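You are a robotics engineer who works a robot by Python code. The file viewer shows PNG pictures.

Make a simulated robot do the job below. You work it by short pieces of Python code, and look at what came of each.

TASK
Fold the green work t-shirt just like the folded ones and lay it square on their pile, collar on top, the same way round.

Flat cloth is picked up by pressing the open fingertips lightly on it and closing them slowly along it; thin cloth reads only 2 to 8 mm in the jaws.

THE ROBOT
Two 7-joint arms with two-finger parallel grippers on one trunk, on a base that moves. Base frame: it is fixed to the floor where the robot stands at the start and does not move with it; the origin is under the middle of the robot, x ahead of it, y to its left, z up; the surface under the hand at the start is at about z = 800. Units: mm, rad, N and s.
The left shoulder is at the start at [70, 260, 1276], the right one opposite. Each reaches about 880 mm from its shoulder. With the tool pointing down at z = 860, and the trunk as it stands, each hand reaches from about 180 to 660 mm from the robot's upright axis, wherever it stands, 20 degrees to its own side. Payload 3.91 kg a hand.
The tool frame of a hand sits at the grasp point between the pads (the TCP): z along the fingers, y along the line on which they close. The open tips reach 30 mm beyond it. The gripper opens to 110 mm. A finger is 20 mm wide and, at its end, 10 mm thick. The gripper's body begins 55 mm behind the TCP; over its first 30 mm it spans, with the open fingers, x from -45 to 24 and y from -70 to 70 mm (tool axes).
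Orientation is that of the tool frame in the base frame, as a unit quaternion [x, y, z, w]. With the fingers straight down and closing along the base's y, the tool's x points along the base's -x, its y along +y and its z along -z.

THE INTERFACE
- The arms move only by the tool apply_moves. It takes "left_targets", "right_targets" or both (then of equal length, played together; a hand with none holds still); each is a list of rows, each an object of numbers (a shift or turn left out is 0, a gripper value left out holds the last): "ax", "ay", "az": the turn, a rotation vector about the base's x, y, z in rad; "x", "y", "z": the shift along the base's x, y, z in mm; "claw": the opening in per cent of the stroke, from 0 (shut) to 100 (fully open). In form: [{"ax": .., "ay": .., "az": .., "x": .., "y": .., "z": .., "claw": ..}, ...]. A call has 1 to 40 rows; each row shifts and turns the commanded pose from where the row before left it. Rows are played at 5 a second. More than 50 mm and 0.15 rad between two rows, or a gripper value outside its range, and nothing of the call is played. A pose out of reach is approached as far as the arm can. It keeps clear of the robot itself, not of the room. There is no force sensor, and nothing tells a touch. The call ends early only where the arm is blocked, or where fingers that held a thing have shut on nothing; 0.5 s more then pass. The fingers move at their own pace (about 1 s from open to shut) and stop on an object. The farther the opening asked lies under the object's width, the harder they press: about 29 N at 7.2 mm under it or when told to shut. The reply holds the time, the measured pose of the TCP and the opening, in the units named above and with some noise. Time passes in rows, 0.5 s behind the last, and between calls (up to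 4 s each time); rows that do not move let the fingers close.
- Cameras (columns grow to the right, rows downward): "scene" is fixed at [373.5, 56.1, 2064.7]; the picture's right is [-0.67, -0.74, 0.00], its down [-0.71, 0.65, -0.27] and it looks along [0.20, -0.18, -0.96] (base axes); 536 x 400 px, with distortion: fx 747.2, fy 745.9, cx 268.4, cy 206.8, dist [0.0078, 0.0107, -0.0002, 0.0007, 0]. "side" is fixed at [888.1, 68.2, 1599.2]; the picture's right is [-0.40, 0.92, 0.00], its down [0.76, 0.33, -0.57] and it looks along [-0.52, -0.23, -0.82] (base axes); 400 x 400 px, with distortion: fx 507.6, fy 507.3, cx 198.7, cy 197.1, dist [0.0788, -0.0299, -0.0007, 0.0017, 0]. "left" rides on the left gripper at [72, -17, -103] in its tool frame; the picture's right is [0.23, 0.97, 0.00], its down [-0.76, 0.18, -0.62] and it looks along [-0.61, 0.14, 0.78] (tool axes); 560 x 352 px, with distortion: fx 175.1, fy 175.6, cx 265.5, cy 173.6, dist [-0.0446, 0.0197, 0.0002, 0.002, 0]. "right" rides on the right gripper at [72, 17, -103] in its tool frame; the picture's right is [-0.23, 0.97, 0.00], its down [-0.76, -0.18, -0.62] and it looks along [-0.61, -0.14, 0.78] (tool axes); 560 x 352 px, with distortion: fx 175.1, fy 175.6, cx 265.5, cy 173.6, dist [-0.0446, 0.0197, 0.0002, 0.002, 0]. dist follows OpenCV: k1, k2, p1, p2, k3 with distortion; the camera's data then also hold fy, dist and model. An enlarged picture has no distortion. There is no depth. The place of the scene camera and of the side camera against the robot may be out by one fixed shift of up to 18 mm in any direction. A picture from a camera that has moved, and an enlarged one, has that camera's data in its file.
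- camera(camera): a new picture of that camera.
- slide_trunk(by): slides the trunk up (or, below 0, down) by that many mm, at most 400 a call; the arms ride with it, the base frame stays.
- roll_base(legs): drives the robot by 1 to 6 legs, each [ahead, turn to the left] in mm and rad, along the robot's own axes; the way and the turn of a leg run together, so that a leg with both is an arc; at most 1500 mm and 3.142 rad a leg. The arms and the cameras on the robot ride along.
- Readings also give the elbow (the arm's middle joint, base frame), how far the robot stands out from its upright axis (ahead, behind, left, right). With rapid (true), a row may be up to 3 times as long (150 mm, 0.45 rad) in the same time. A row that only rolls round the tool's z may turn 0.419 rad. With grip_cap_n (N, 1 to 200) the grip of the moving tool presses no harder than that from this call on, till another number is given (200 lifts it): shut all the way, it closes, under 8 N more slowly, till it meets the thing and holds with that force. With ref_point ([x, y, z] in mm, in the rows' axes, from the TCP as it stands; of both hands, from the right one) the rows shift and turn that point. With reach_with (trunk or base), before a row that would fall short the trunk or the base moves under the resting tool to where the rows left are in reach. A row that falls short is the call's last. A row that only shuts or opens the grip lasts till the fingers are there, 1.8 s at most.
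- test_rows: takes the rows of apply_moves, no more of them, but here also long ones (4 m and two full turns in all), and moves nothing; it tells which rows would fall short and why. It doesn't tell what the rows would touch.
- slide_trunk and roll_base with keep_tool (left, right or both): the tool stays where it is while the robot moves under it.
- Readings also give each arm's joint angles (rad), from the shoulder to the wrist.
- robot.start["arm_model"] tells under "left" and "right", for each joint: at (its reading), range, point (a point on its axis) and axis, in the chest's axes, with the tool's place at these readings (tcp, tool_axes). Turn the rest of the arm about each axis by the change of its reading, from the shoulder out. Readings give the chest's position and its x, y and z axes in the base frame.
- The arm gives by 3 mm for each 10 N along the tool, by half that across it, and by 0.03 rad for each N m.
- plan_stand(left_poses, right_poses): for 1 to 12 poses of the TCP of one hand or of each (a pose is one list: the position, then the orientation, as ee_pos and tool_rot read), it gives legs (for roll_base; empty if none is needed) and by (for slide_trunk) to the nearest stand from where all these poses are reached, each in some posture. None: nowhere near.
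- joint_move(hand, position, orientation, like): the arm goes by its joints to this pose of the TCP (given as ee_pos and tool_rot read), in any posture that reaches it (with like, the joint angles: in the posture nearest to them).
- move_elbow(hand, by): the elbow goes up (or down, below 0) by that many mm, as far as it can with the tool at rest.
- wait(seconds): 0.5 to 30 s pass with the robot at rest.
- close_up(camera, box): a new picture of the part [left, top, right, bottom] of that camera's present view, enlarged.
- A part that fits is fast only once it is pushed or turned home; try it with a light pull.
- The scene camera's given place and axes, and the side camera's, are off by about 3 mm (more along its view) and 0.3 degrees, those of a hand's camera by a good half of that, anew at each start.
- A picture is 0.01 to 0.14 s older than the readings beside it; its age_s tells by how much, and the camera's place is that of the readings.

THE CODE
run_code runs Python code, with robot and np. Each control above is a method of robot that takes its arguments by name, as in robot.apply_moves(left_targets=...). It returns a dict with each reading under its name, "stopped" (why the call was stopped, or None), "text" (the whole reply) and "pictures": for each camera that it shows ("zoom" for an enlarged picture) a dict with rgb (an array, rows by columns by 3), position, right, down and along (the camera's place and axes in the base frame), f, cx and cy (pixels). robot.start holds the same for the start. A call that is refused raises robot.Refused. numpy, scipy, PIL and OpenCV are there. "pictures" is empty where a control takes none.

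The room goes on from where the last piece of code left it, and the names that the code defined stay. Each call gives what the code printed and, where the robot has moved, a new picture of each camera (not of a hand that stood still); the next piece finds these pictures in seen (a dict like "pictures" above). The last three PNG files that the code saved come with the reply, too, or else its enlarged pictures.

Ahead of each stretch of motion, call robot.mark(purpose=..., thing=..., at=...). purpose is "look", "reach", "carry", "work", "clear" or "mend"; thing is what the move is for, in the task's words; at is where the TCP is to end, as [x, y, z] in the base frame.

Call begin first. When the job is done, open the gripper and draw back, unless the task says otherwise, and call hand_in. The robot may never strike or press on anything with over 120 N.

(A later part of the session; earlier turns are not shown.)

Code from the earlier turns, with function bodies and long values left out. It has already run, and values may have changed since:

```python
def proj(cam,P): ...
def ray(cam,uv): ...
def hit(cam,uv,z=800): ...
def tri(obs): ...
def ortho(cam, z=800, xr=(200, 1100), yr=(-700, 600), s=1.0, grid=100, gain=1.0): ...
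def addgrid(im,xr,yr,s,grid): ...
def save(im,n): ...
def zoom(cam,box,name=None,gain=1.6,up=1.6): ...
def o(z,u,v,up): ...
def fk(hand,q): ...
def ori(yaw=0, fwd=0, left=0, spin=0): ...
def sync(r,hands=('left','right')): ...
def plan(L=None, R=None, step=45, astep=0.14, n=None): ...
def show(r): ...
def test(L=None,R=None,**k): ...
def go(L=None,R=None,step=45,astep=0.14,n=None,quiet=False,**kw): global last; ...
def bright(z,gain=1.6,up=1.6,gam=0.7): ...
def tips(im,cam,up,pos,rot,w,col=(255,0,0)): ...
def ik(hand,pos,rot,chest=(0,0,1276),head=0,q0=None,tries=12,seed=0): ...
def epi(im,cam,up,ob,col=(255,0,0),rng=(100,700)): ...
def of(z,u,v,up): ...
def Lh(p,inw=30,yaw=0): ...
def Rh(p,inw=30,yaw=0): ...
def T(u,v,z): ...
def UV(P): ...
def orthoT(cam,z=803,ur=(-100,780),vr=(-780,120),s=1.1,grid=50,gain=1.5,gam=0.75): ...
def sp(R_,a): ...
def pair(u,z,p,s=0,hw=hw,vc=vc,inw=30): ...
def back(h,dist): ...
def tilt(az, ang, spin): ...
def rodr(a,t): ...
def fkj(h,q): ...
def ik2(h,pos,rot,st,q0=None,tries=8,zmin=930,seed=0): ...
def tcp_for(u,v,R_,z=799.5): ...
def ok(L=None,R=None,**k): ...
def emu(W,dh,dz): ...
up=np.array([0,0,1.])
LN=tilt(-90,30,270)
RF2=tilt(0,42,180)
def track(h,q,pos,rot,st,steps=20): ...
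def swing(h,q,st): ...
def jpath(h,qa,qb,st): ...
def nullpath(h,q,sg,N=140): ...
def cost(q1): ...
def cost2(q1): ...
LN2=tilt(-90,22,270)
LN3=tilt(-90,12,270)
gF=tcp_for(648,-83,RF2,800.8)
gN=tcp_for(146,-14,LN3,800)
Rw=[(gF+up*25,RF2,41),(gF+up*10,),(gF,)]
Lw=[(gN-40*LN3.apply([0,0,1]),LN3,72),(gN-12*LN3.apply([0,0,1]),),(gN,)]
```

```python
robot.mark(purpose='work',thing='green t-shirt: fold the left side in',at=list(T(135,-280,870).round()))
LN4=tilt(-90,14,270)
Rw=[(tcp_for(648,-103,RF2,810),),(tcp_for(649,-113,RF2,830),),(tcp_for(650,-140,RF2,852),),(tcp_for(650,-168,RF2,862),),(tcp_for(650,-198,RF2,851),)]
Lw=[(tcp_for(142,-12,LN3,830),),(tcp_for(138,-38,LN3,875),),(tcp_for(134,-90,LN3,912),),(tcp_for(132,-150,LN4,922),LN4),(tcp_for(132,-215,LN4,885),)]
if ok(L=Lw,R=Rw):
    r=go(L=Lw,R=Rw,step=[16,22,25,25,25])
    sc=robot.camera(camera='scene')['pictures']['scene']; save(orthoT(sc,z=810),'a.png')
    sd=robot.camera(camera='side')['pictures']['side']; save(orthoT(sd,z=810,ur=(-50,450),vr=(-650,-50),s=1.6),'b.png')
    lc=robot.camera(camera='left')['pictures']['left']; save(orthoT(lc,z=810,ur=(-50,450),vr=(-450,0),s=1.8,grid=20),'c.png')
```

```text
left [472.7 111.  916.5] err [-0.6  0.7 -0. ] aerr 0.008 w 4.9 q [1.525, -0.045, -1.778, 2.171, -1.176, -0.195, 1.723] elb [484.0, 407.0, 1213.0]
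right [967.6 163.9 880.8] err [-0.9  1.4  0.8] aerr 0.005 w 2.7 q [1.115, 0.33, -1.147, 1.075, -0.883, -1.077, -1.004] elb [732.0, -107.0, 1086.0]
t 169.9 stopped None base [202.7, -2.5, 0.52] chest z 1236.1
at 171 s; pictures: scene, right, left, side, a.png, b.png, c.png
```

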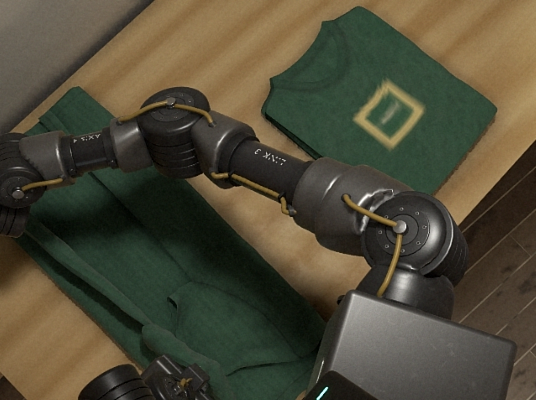

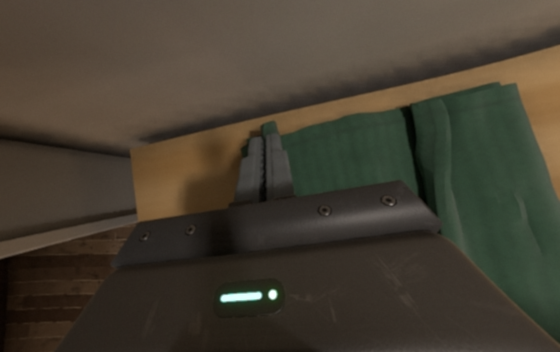

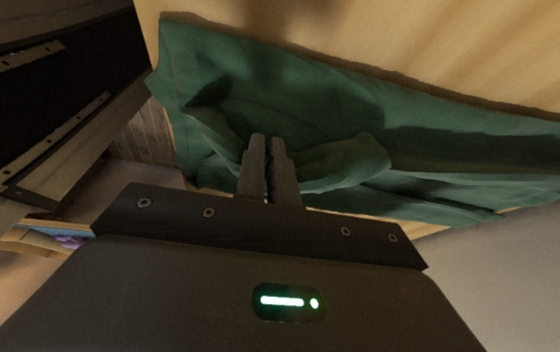

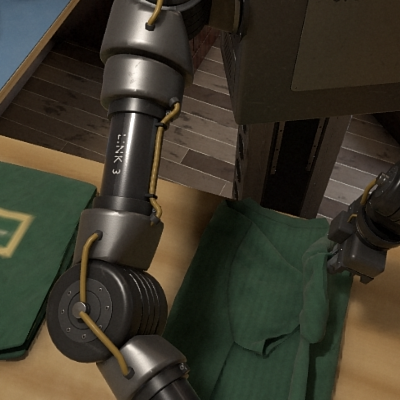

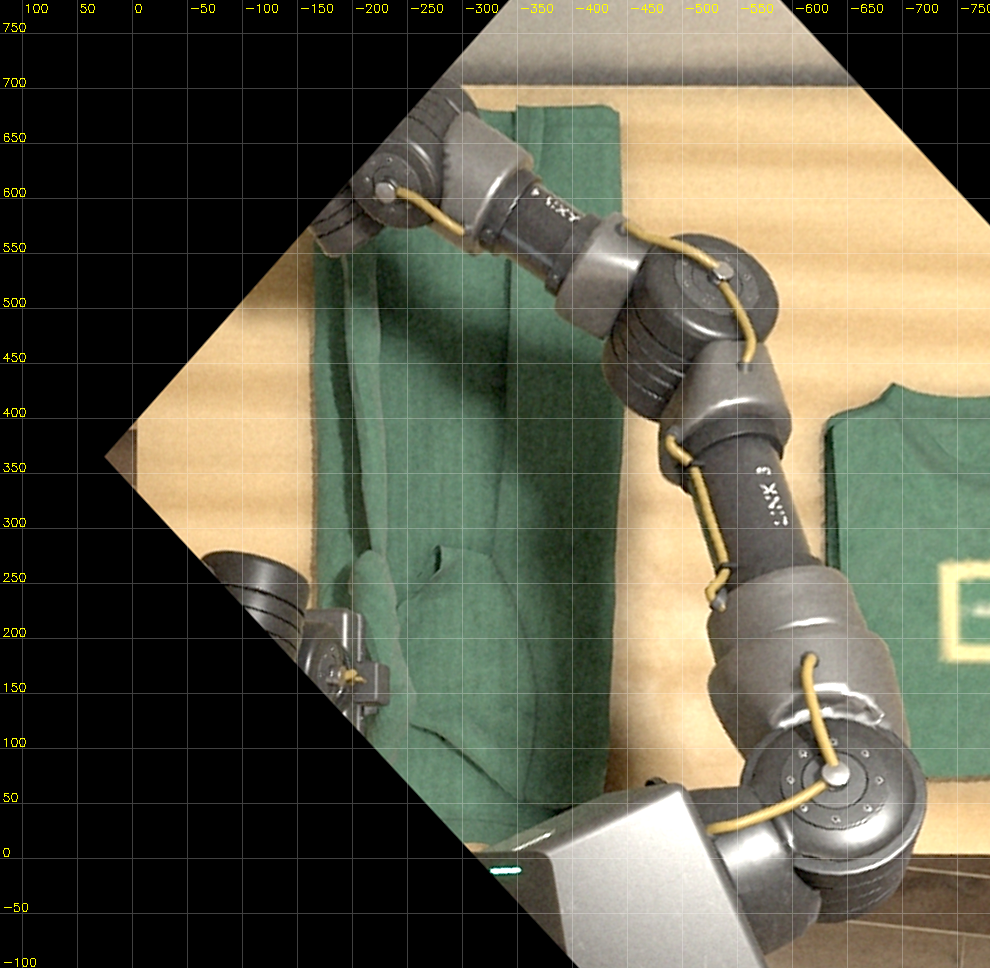

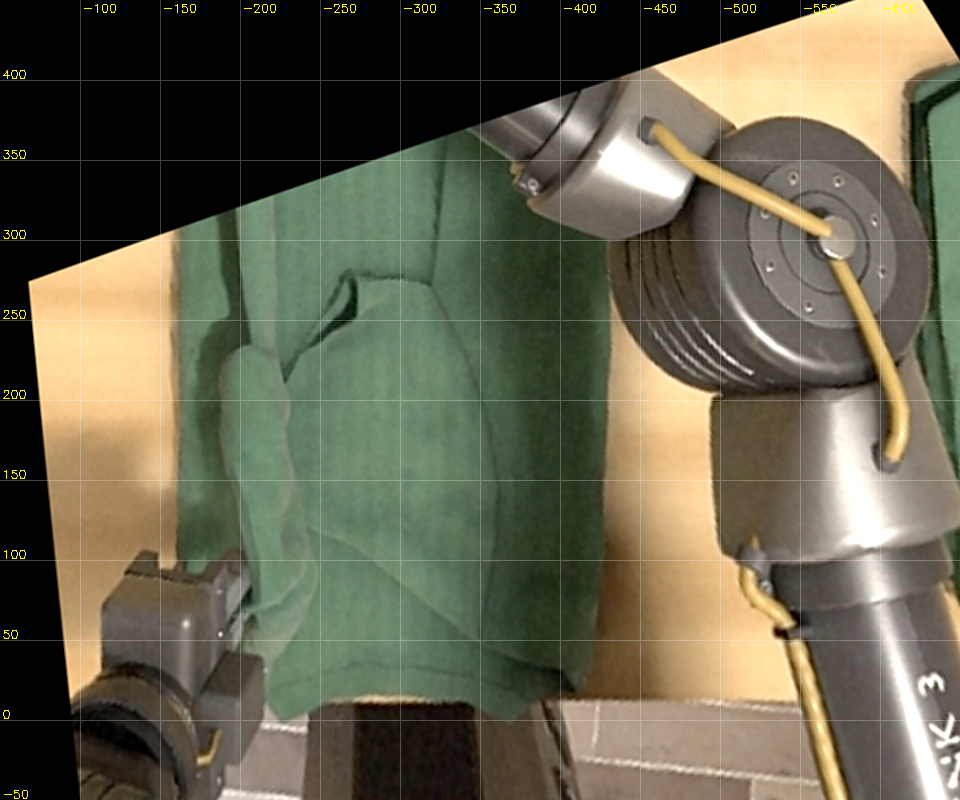

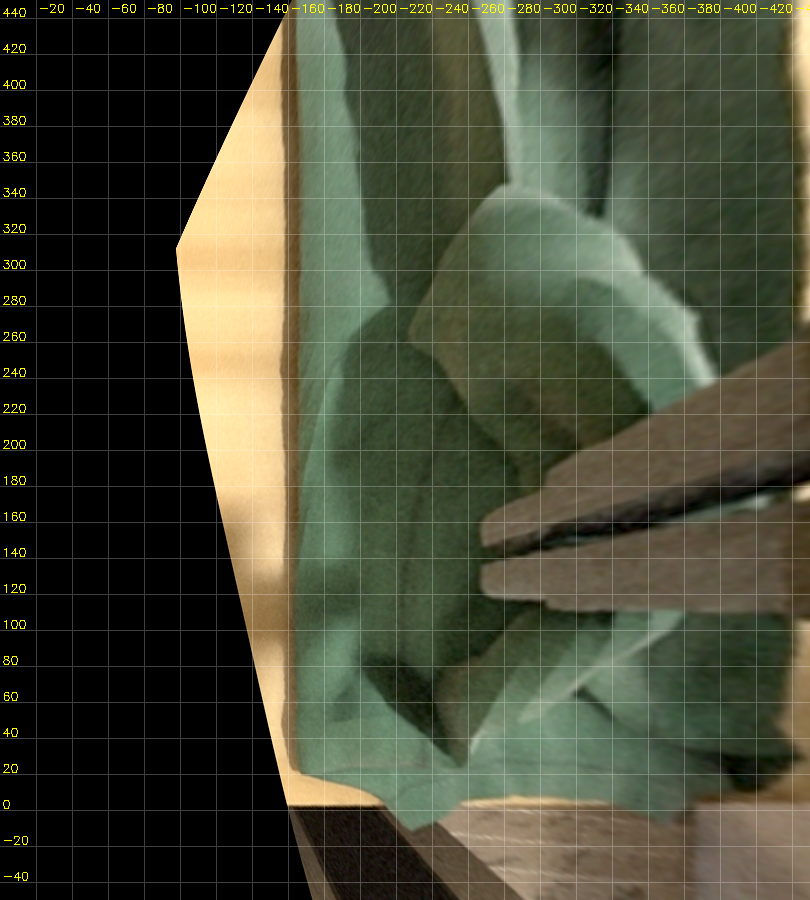

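```python
LN5=tilt(-90,16,270)
Rw=[(tcp_for(651,-214,RF2,837),),(tcp_for(651,-224,RF2,820),)]
Lw=[(tcp_for(131,-258,LN5,872),LN5),(tcp_for(130,-290,LN5,852),)]
if ok(L=Lw,R=Rw):
    r=go(L=Lw,R=Rw,step=[18,14])
    sc=robot.camera(camera='scene')['pictures']['scene']; save(orthoT(sc,z=810),'a.png')
    zd=zoom('side',[200,190,380,380]); save(bright(zd,2.2,2.2),'b.png')
    rc=robot.camera(camera='right')['pictures']['right']; save(orthoT(rc,z=808,ur=(560,720),vr=(-460,-120),s=3,grid=20),'c.png')
```

```text
left [477.   36.8 883.1] err [-0.6  0.4 -0.5] aerr 0.005 w 4.9 q [1.421, -0.223, -1.815, 2.007, -1.155, -0.278, 1.724] elb [500.0, 340.1, 1175.0]
right [970.5 138.5 848.5] err [-1.3  1.8 -0.5] aerr 0.005 w 2.7 q [1.077, 0.387, -1.215, 1.101, -0.785, -1.028, -1.028] elb [731.0, -130.0, 1074.0]
t 172.3 stopped None base [202.7, -2.5, 0.52] chest z 1235.9
at 173 s; pictures: scene, right, left, side, a.png, b.png, c.png
```

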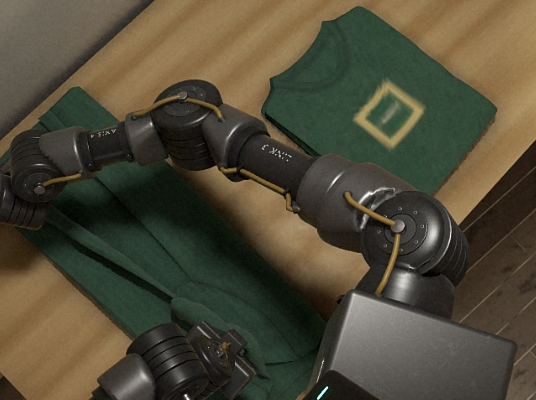

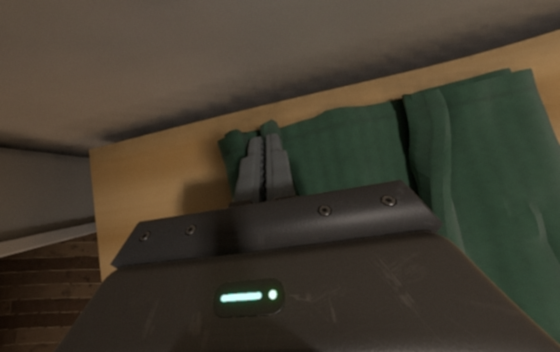

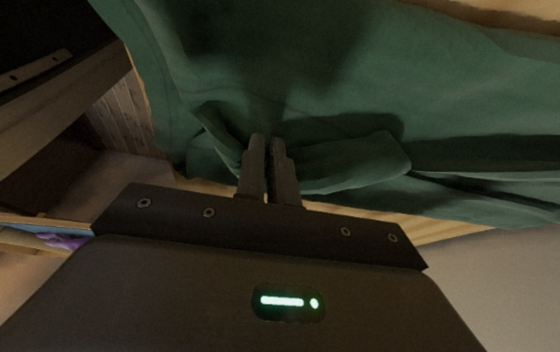

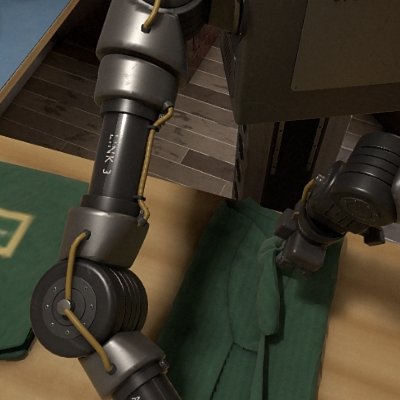

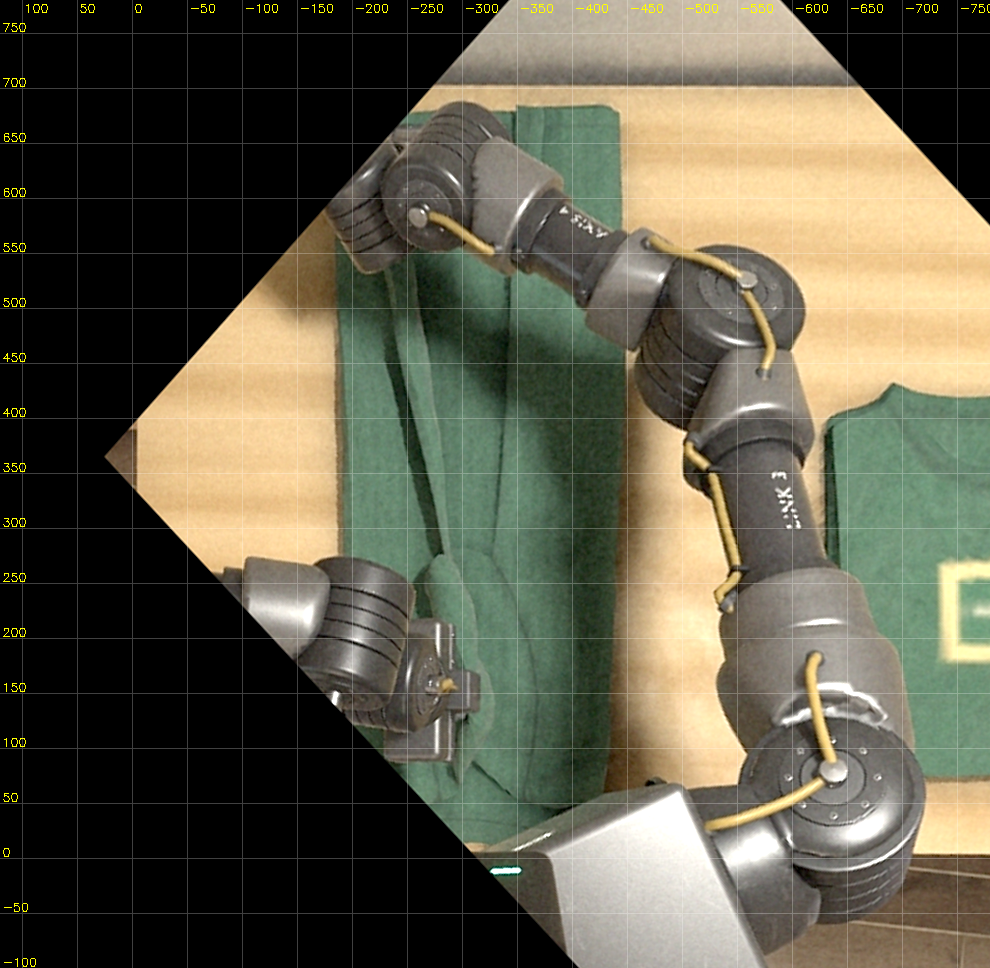

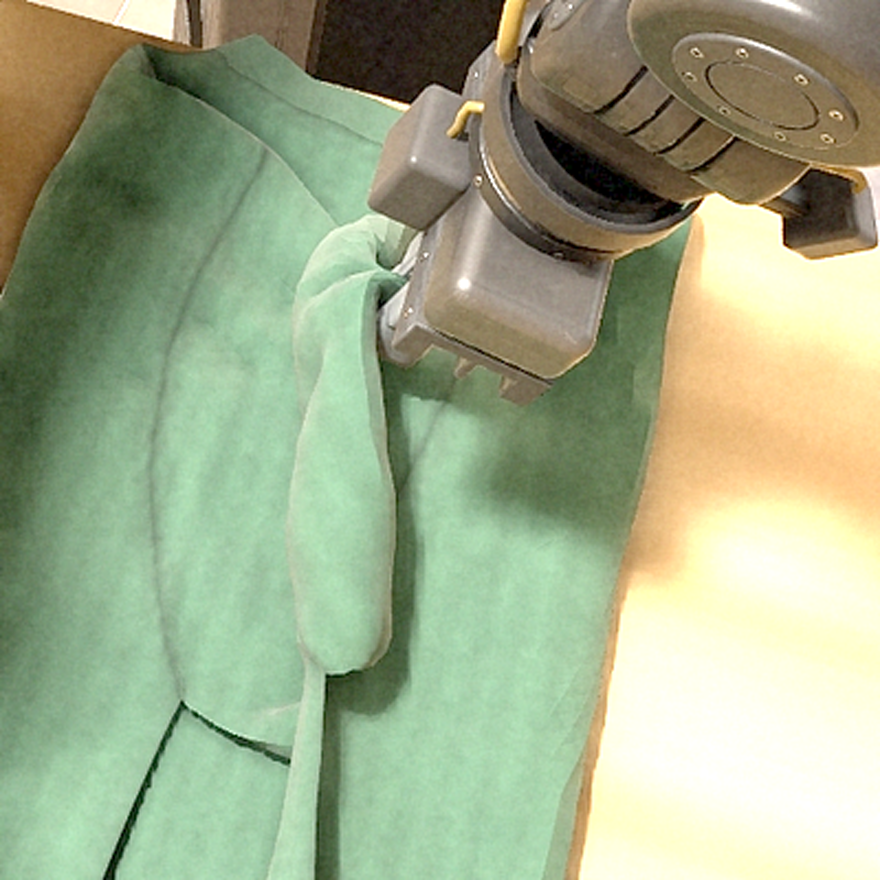

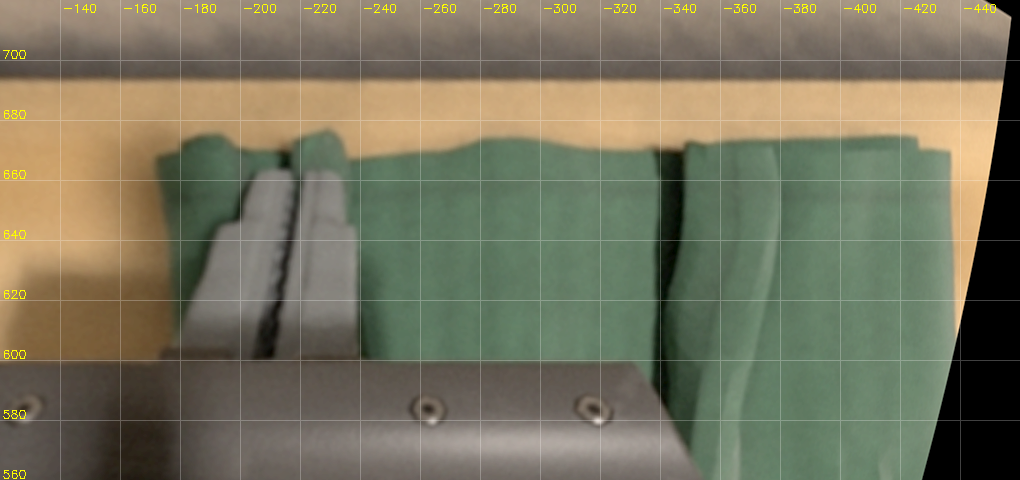

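```python
robot.mark(purpose='mend',thing='left fold of the green t-shirt: set it wider',at=list(T(131,-243,883).round()))
Rw=[(tcp_for(651,-200,RF2,850),),(tcp_for(650,-160,RF2,861),),(tcp_for(650,-192,RF2,851),)]
Lw=[(tcp_for(131,-225,LN4,915),LN4),(tcp_for(132,-135,LN4,932),LN4),(tcp_for(132,-205,LN4,885),)]
if ok(L=Lw,R=Rw):
    r=go(L=Lw,R=Rw,step=[28,25,25])
    sc=robot.camera(camera='scene')['pictures']['scene']; save(orthoT(sc,z=810),'a.png')
    lc=robot.camera(camera='left')['pictures']['left']; save(orthoT(lc,z=810,ur=(-50,450),vr=(-450,0),s=1.8,grid=20),'c.png')
```

```text
left [471.6 120.8 916. ] err [-0.8  0.5 -0.5] aerr 0.006 w 4.9 q [1.508, -0.016, -1.759, 2.183, -1.208, -0.199, 1.71] elb [479.0, 416.0, 1206.0]
right [967.1 169.9 880.1] err [-0.9  1.4  0.1] aerr 0.005 w 2.7 q [1.121, 0.314, -1.157, 1.054, -0.873, -1.07, -1.009] elb [731.0, -101.0, 1087.0]
t 175.5 stopped None base [202.7, -2.5, 0.52] chest z 1236.0
at 176 s; pictures: scene, right, left, side, a.png, c.png
```

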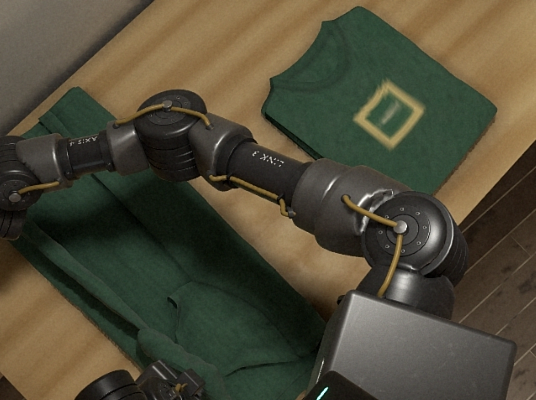

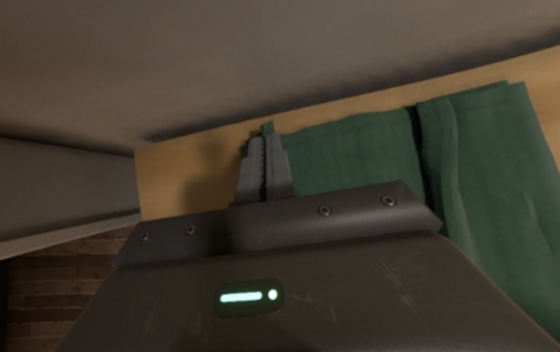

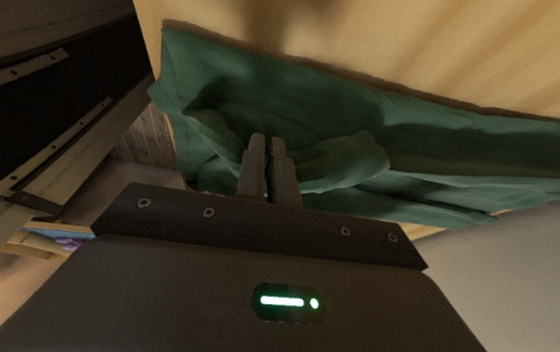

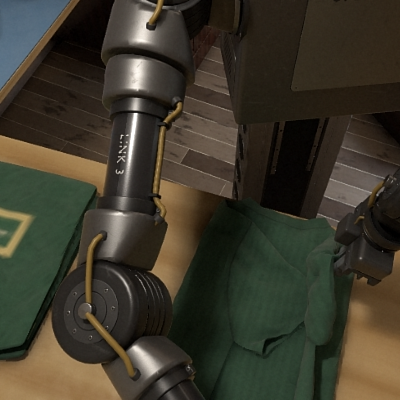

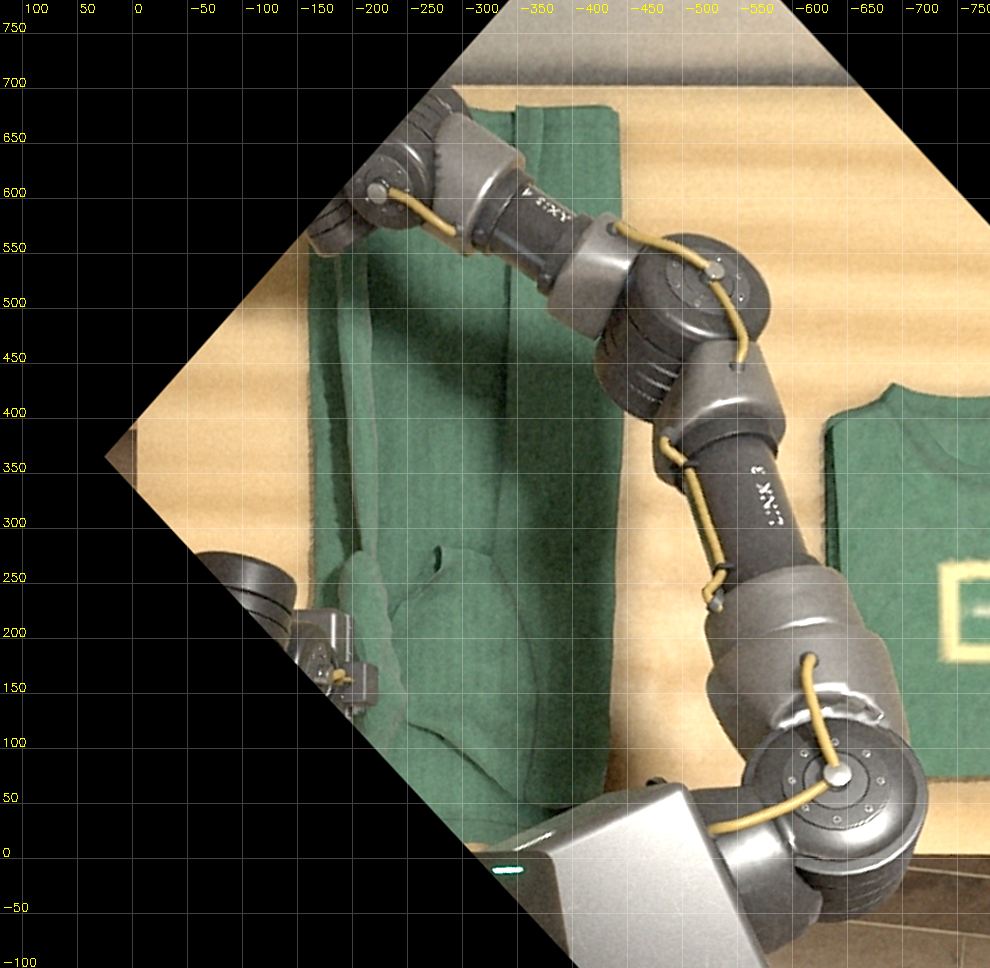

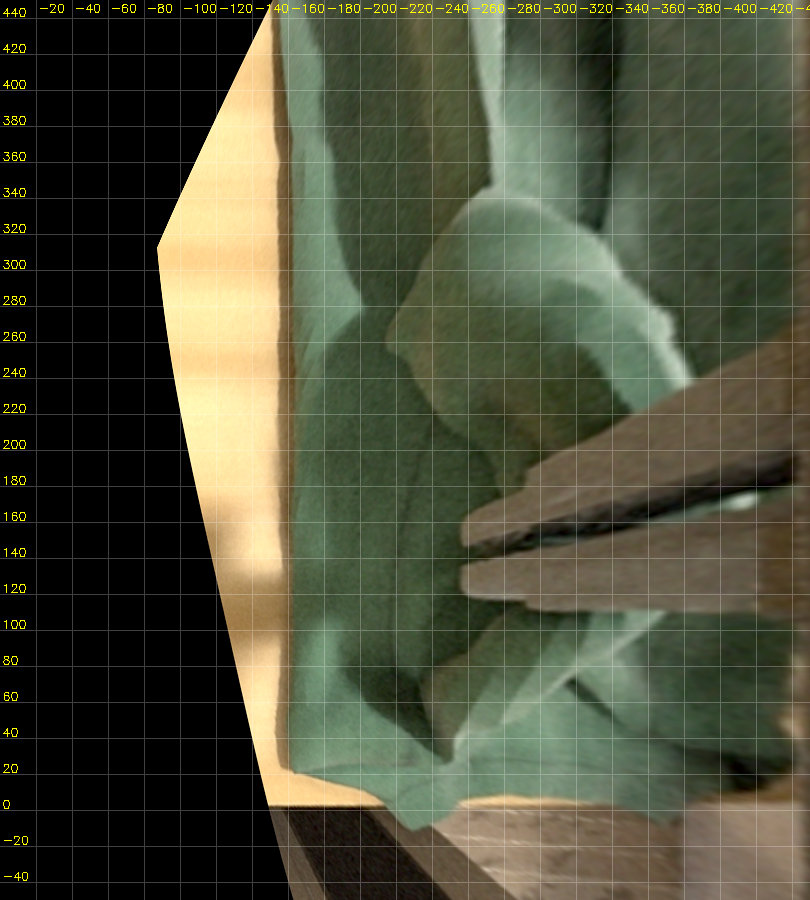

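```python
Rw=[(tcp_for(651,-206,RF2,837),),(tcp_for(651,-216,RF2,820),)]
Lw=[(tcp_for(131,-226,LN5,866),LN5),(tcp_for(130,-243,LN5,846),)]
if ok(L=Lw,R=Rw):
    r=go(L=Lw,R=Rw,step=[16,14])
    sc=robot.camera(camera='scene')['pictures']['scene']; save(orthoT(sc,z=810),'a.png')
    zd=zoom('side',[200,190,380,380]); save(bright(zd,2.2,2.2),'b.png')
    lc=robot.camera(camera='left')['pictures']['left']; save(orthoT(lc,z=810,ur=(-50,450),vr=(-450,0),s=1.8,grid=20),'c.png')
```

```text
left [473.3  83.9 876.7] err [-0.3  0.7 -0.9] aerr 0.005 w 4.9 q [1.405, -0.087, -1.82, 2.08, -1.154, -0.295, 1.653] elb [485.0, 389.0, 1167.0]
right [970.1 145.9 848.8] err [-1.   1.2 -0.2] aerr 0.006 w 2.7 q [1.084, 0.367, -1.223, 1.079, -0.778, -1.025, -1.028] elb [730.0, -122.0, 1075.0]
t 177.3 stopped None base [202.7, -2.5, 0.52] chest z 1236.2
at 178 s; pictures: scene, right, left, side, a.png, b.png, c.png
```

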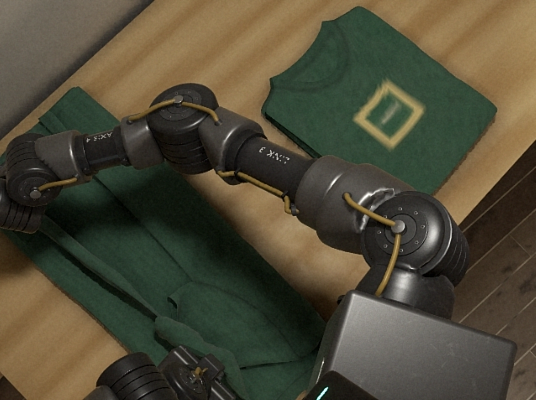

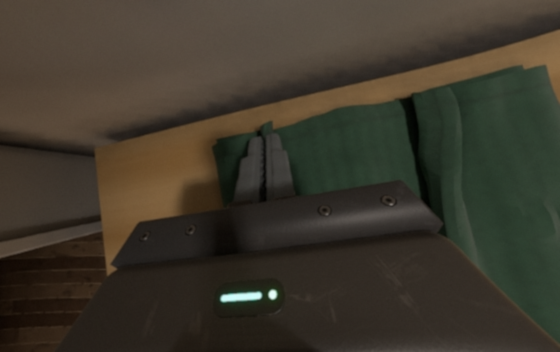

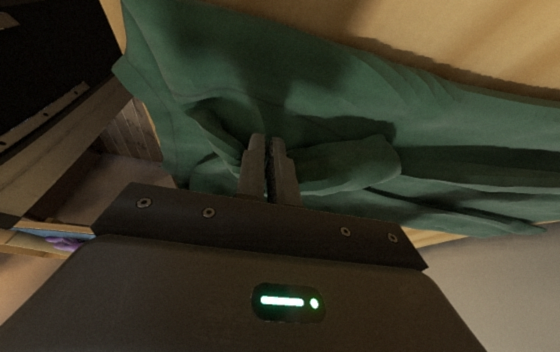

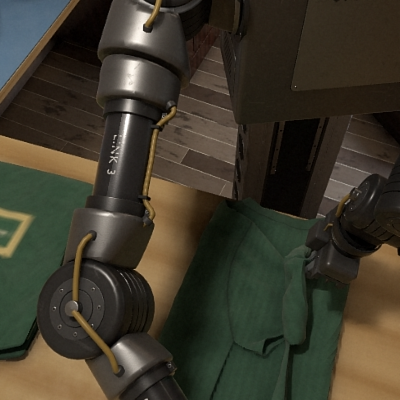

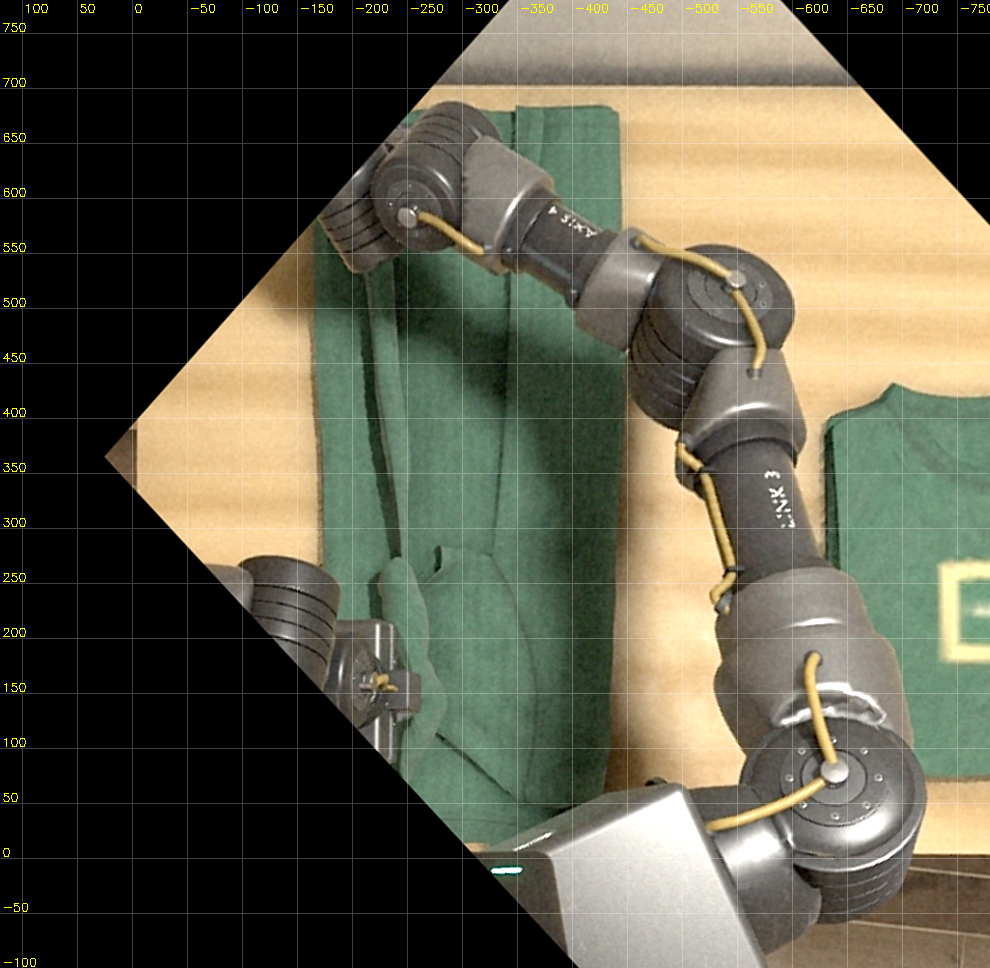

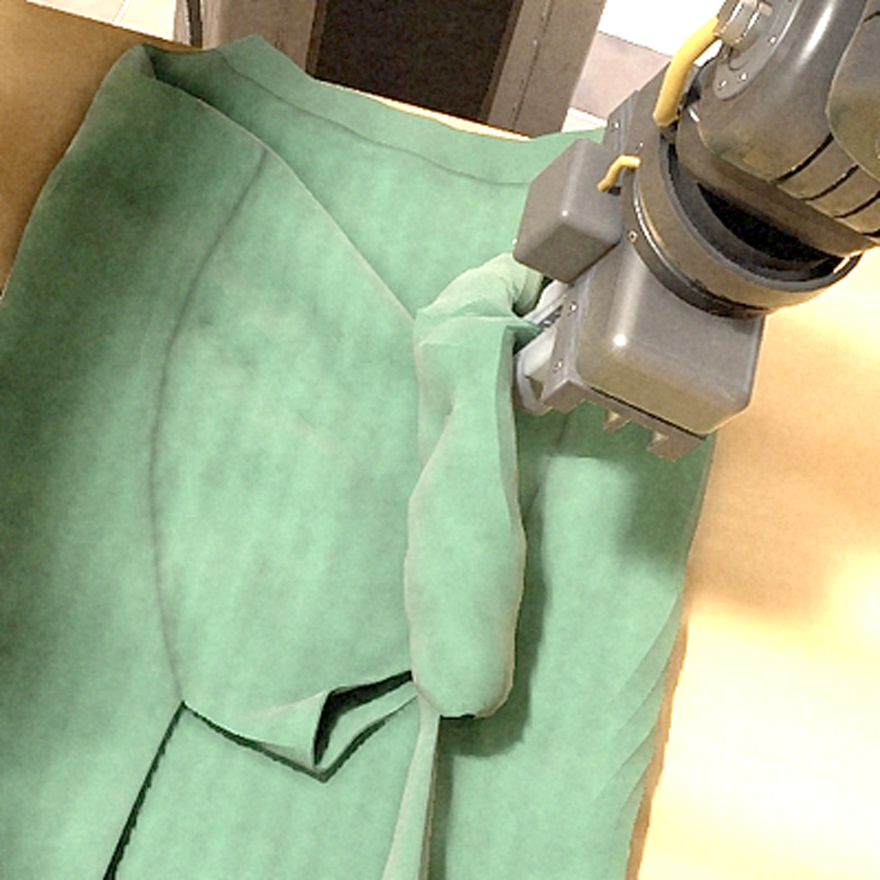

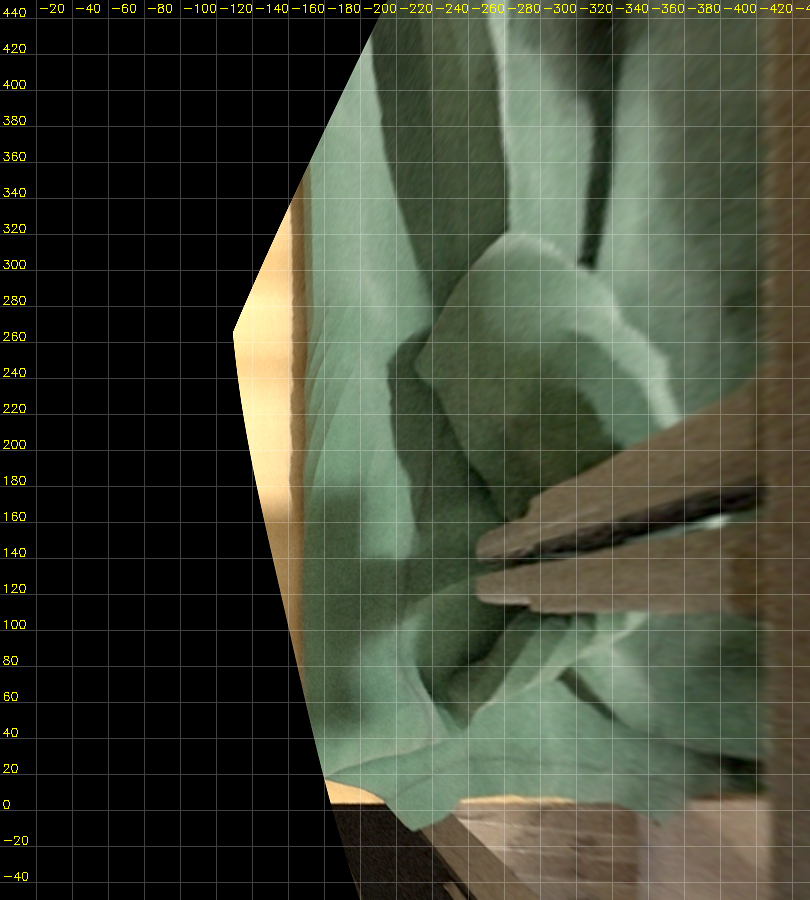

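```python
robot.mark(purpose='clear',thing='left side of the green t-shirt',at=list(T(150,-215,900).round()))
Rw=[(tcp_for(651,-229,RF2,820),None,28),(tcp_for(651,-249,RF2,823),None,40),(tcp_for(648,-272,RF2,845),None,41),(tcp_for(640,-285,RF2,880),None,41)]
Lw=[(None,None,25),(tcp_for(130,-250,LN5,852),None,40),(tcp_for(140,-240,LN5,868),None,55),(tcp_for(160,-205,LN5,880),None,62)]
if ok(L=Lw,R=Rw):
    r=go(L=Lw,R=Rw,step=[10,14,18,30],n=[3,0,0,0])
    sc=robot.camera(camera='scene')['pictures']['scene']; save(orthoT(sc,z=810),'a.png')
    za=zoom('left',[120,10,420,200]); save(bright(za,2.0,2.4),'b.png')
    save(orthoT(za,z=818,ur=(-20,340),vr=(-400,-120),s=2.6,grid=20,gain=1.8),'c.png')
```

```text
left [500.5 124.5 910.8] err [ 0.3  0.8 -0.8] aerr 0.005 w 68.0 q [1.487, 0.023, -1.751, 2.08, -1.164, -0.169, 1.567] elb [472.0, 429.0, 1199.0]
right [965.8  76.7 909.4] err [-0.2  1.7  0.4] aerr 0.004 w 44.5 q [1.065, 0.539, -1.023, 1.367, -1.155, -1.105, -0.831] elb [742.0, -188.0, 1086.0]
t 179.9 stopped None base [202.7, -2.5, 0.52] chest z 1236.2
at 180 s; pictures: scene, right, left, side, a.png, b.png, c.png
```

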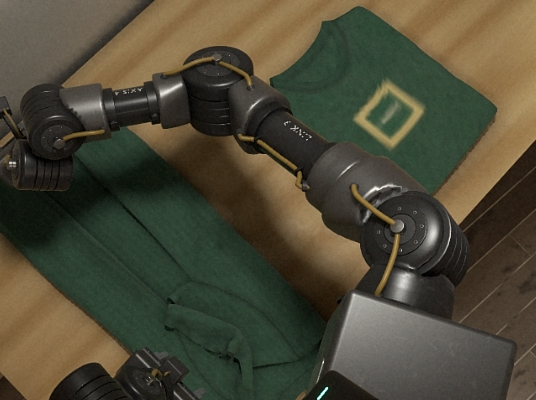

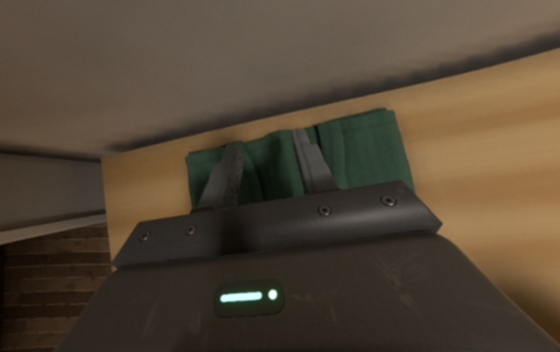

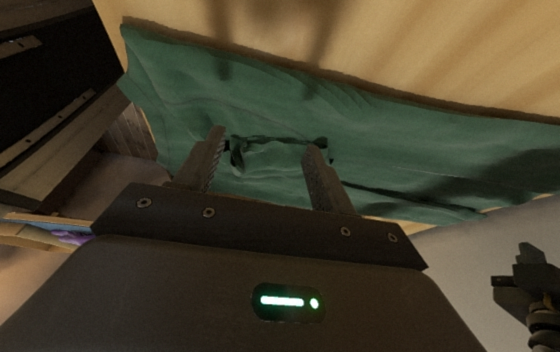

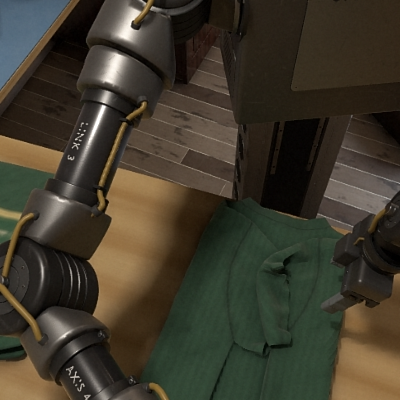

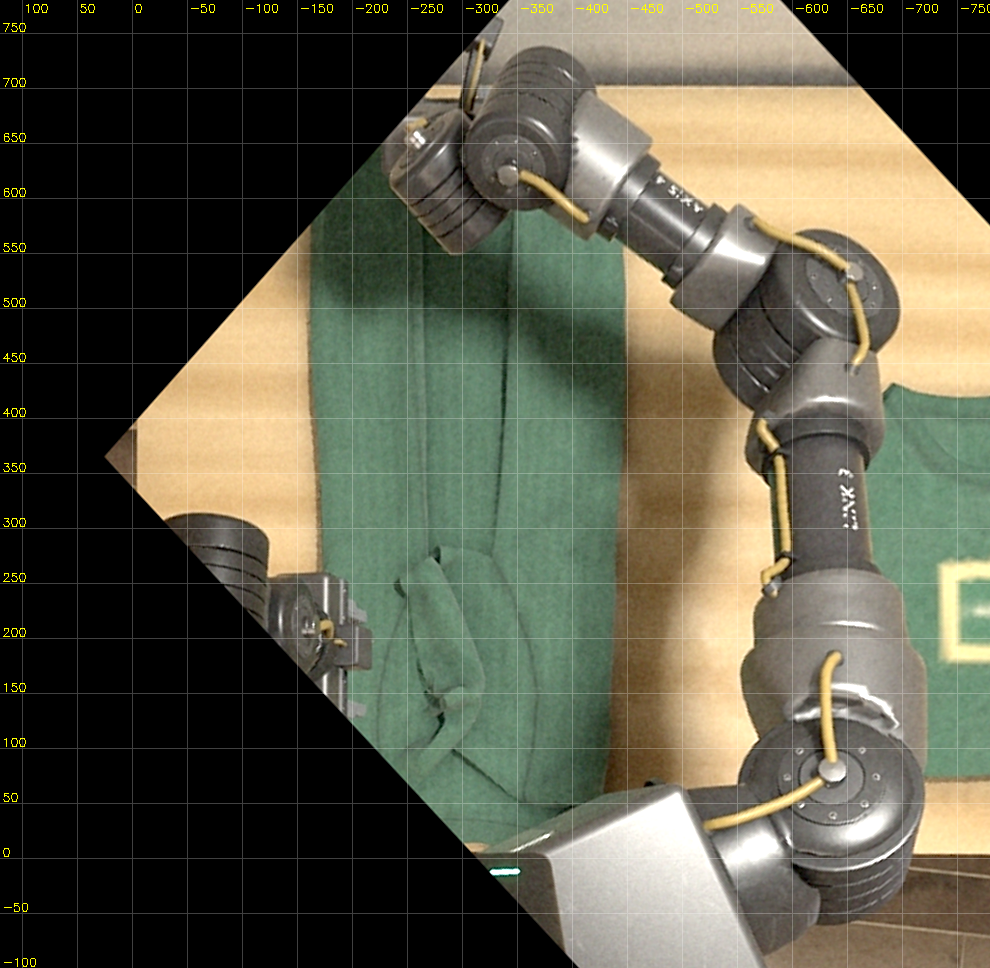

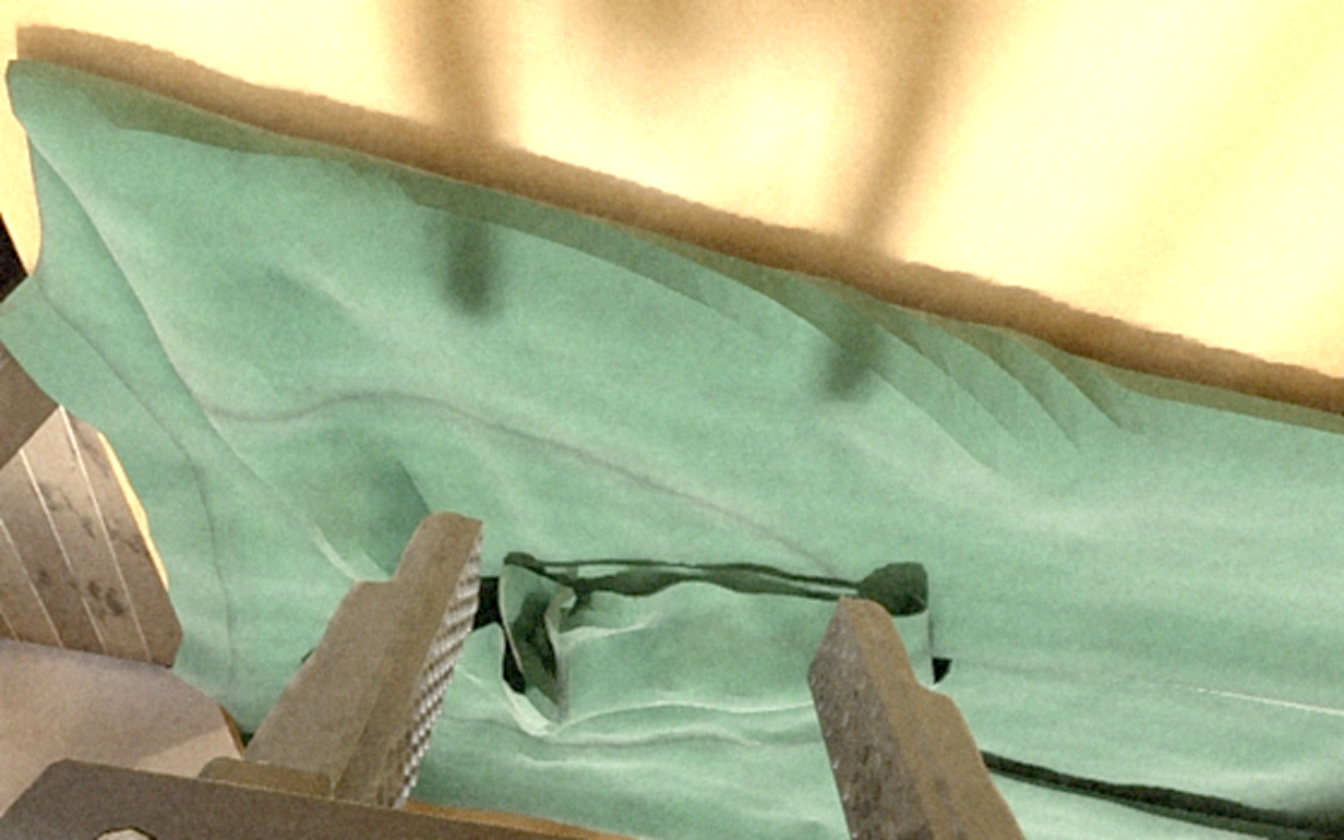

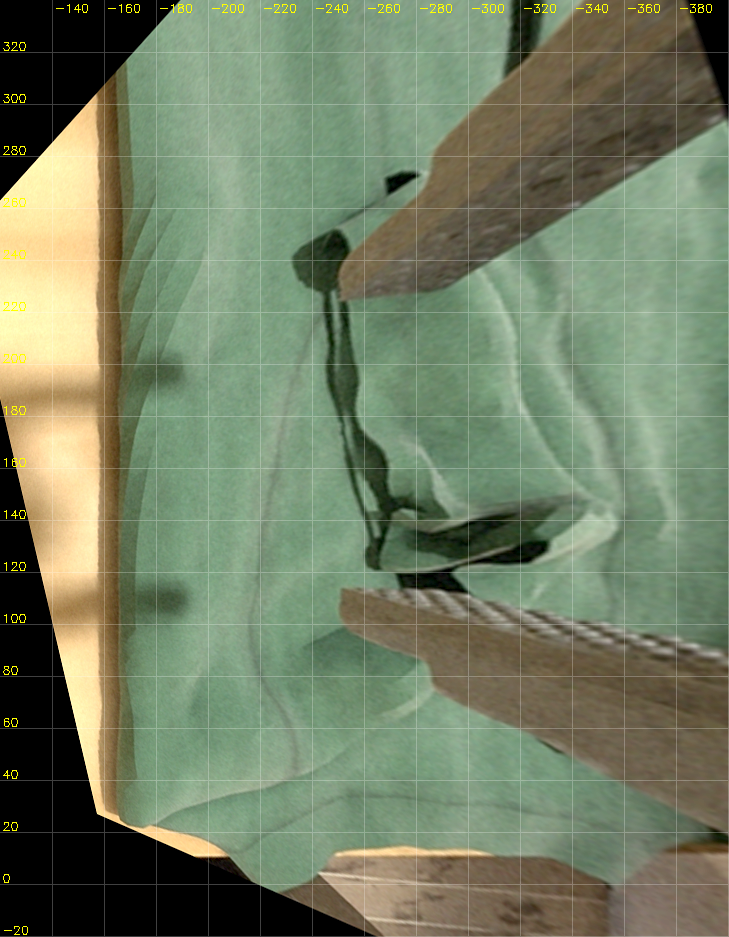

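```python
robot.mark(purpose='mend',thing='turned-back end of the left sleeve: smooth it flat',at=list(T(195,-390,850).round()))
LA=tilt(-90,8,270); LB=tilt(-90,16,270); LC=tilt(-90,30,270)
Lw=[(tcp_for(174,-215,LA,835),LA,52),(tcp_for(174,-222,LA,812.5),),(tcp_for(180,-300,LB,812.5),LB),(tcp_for(192,-380,LC,813),LC),(tcp_for(195,-402,LC,825),),(tcp_for(200,-385,LC,885),)]
st=[30,14,16,16,16,30]
if ok(L=Lw,step=st):
    r=go(L=Lw,step=st)
    sd=robot.camera(camera='side')['pictures']['side']; save(orthoT(sd,z=815,ur=(-50,450),vr=(-650,-50),s=1.6),'a.png')
    lc=robot.camera(camera='left')['pictures']['left']; save(bright(lc,2.0,2.0),'b.png')
```

```text
left [555.  -44.  916.3] err [0.1 1.6 0.3] aerr 0.006 w 57.0 q [1.358, -0.276, -1.676, 1.695, -1.023, -0.164, 1.44] elb [501.0, 318.0, 1157.0]
right [965.8  76.9 909.4] err [-0.2  1.9  0.4] aerr 0.005 w 44.5 q [1.065, 0.539, -1.021, 1.367, -1.159, -1.105, -0.829] elb [742.0, -188.0, 1086.0]
t 184.2 stopped None base [202.7, -2.5, 0.52] chest z 1235.5
at 184 s; pictures: scene, left, side, a.png, b.png
```

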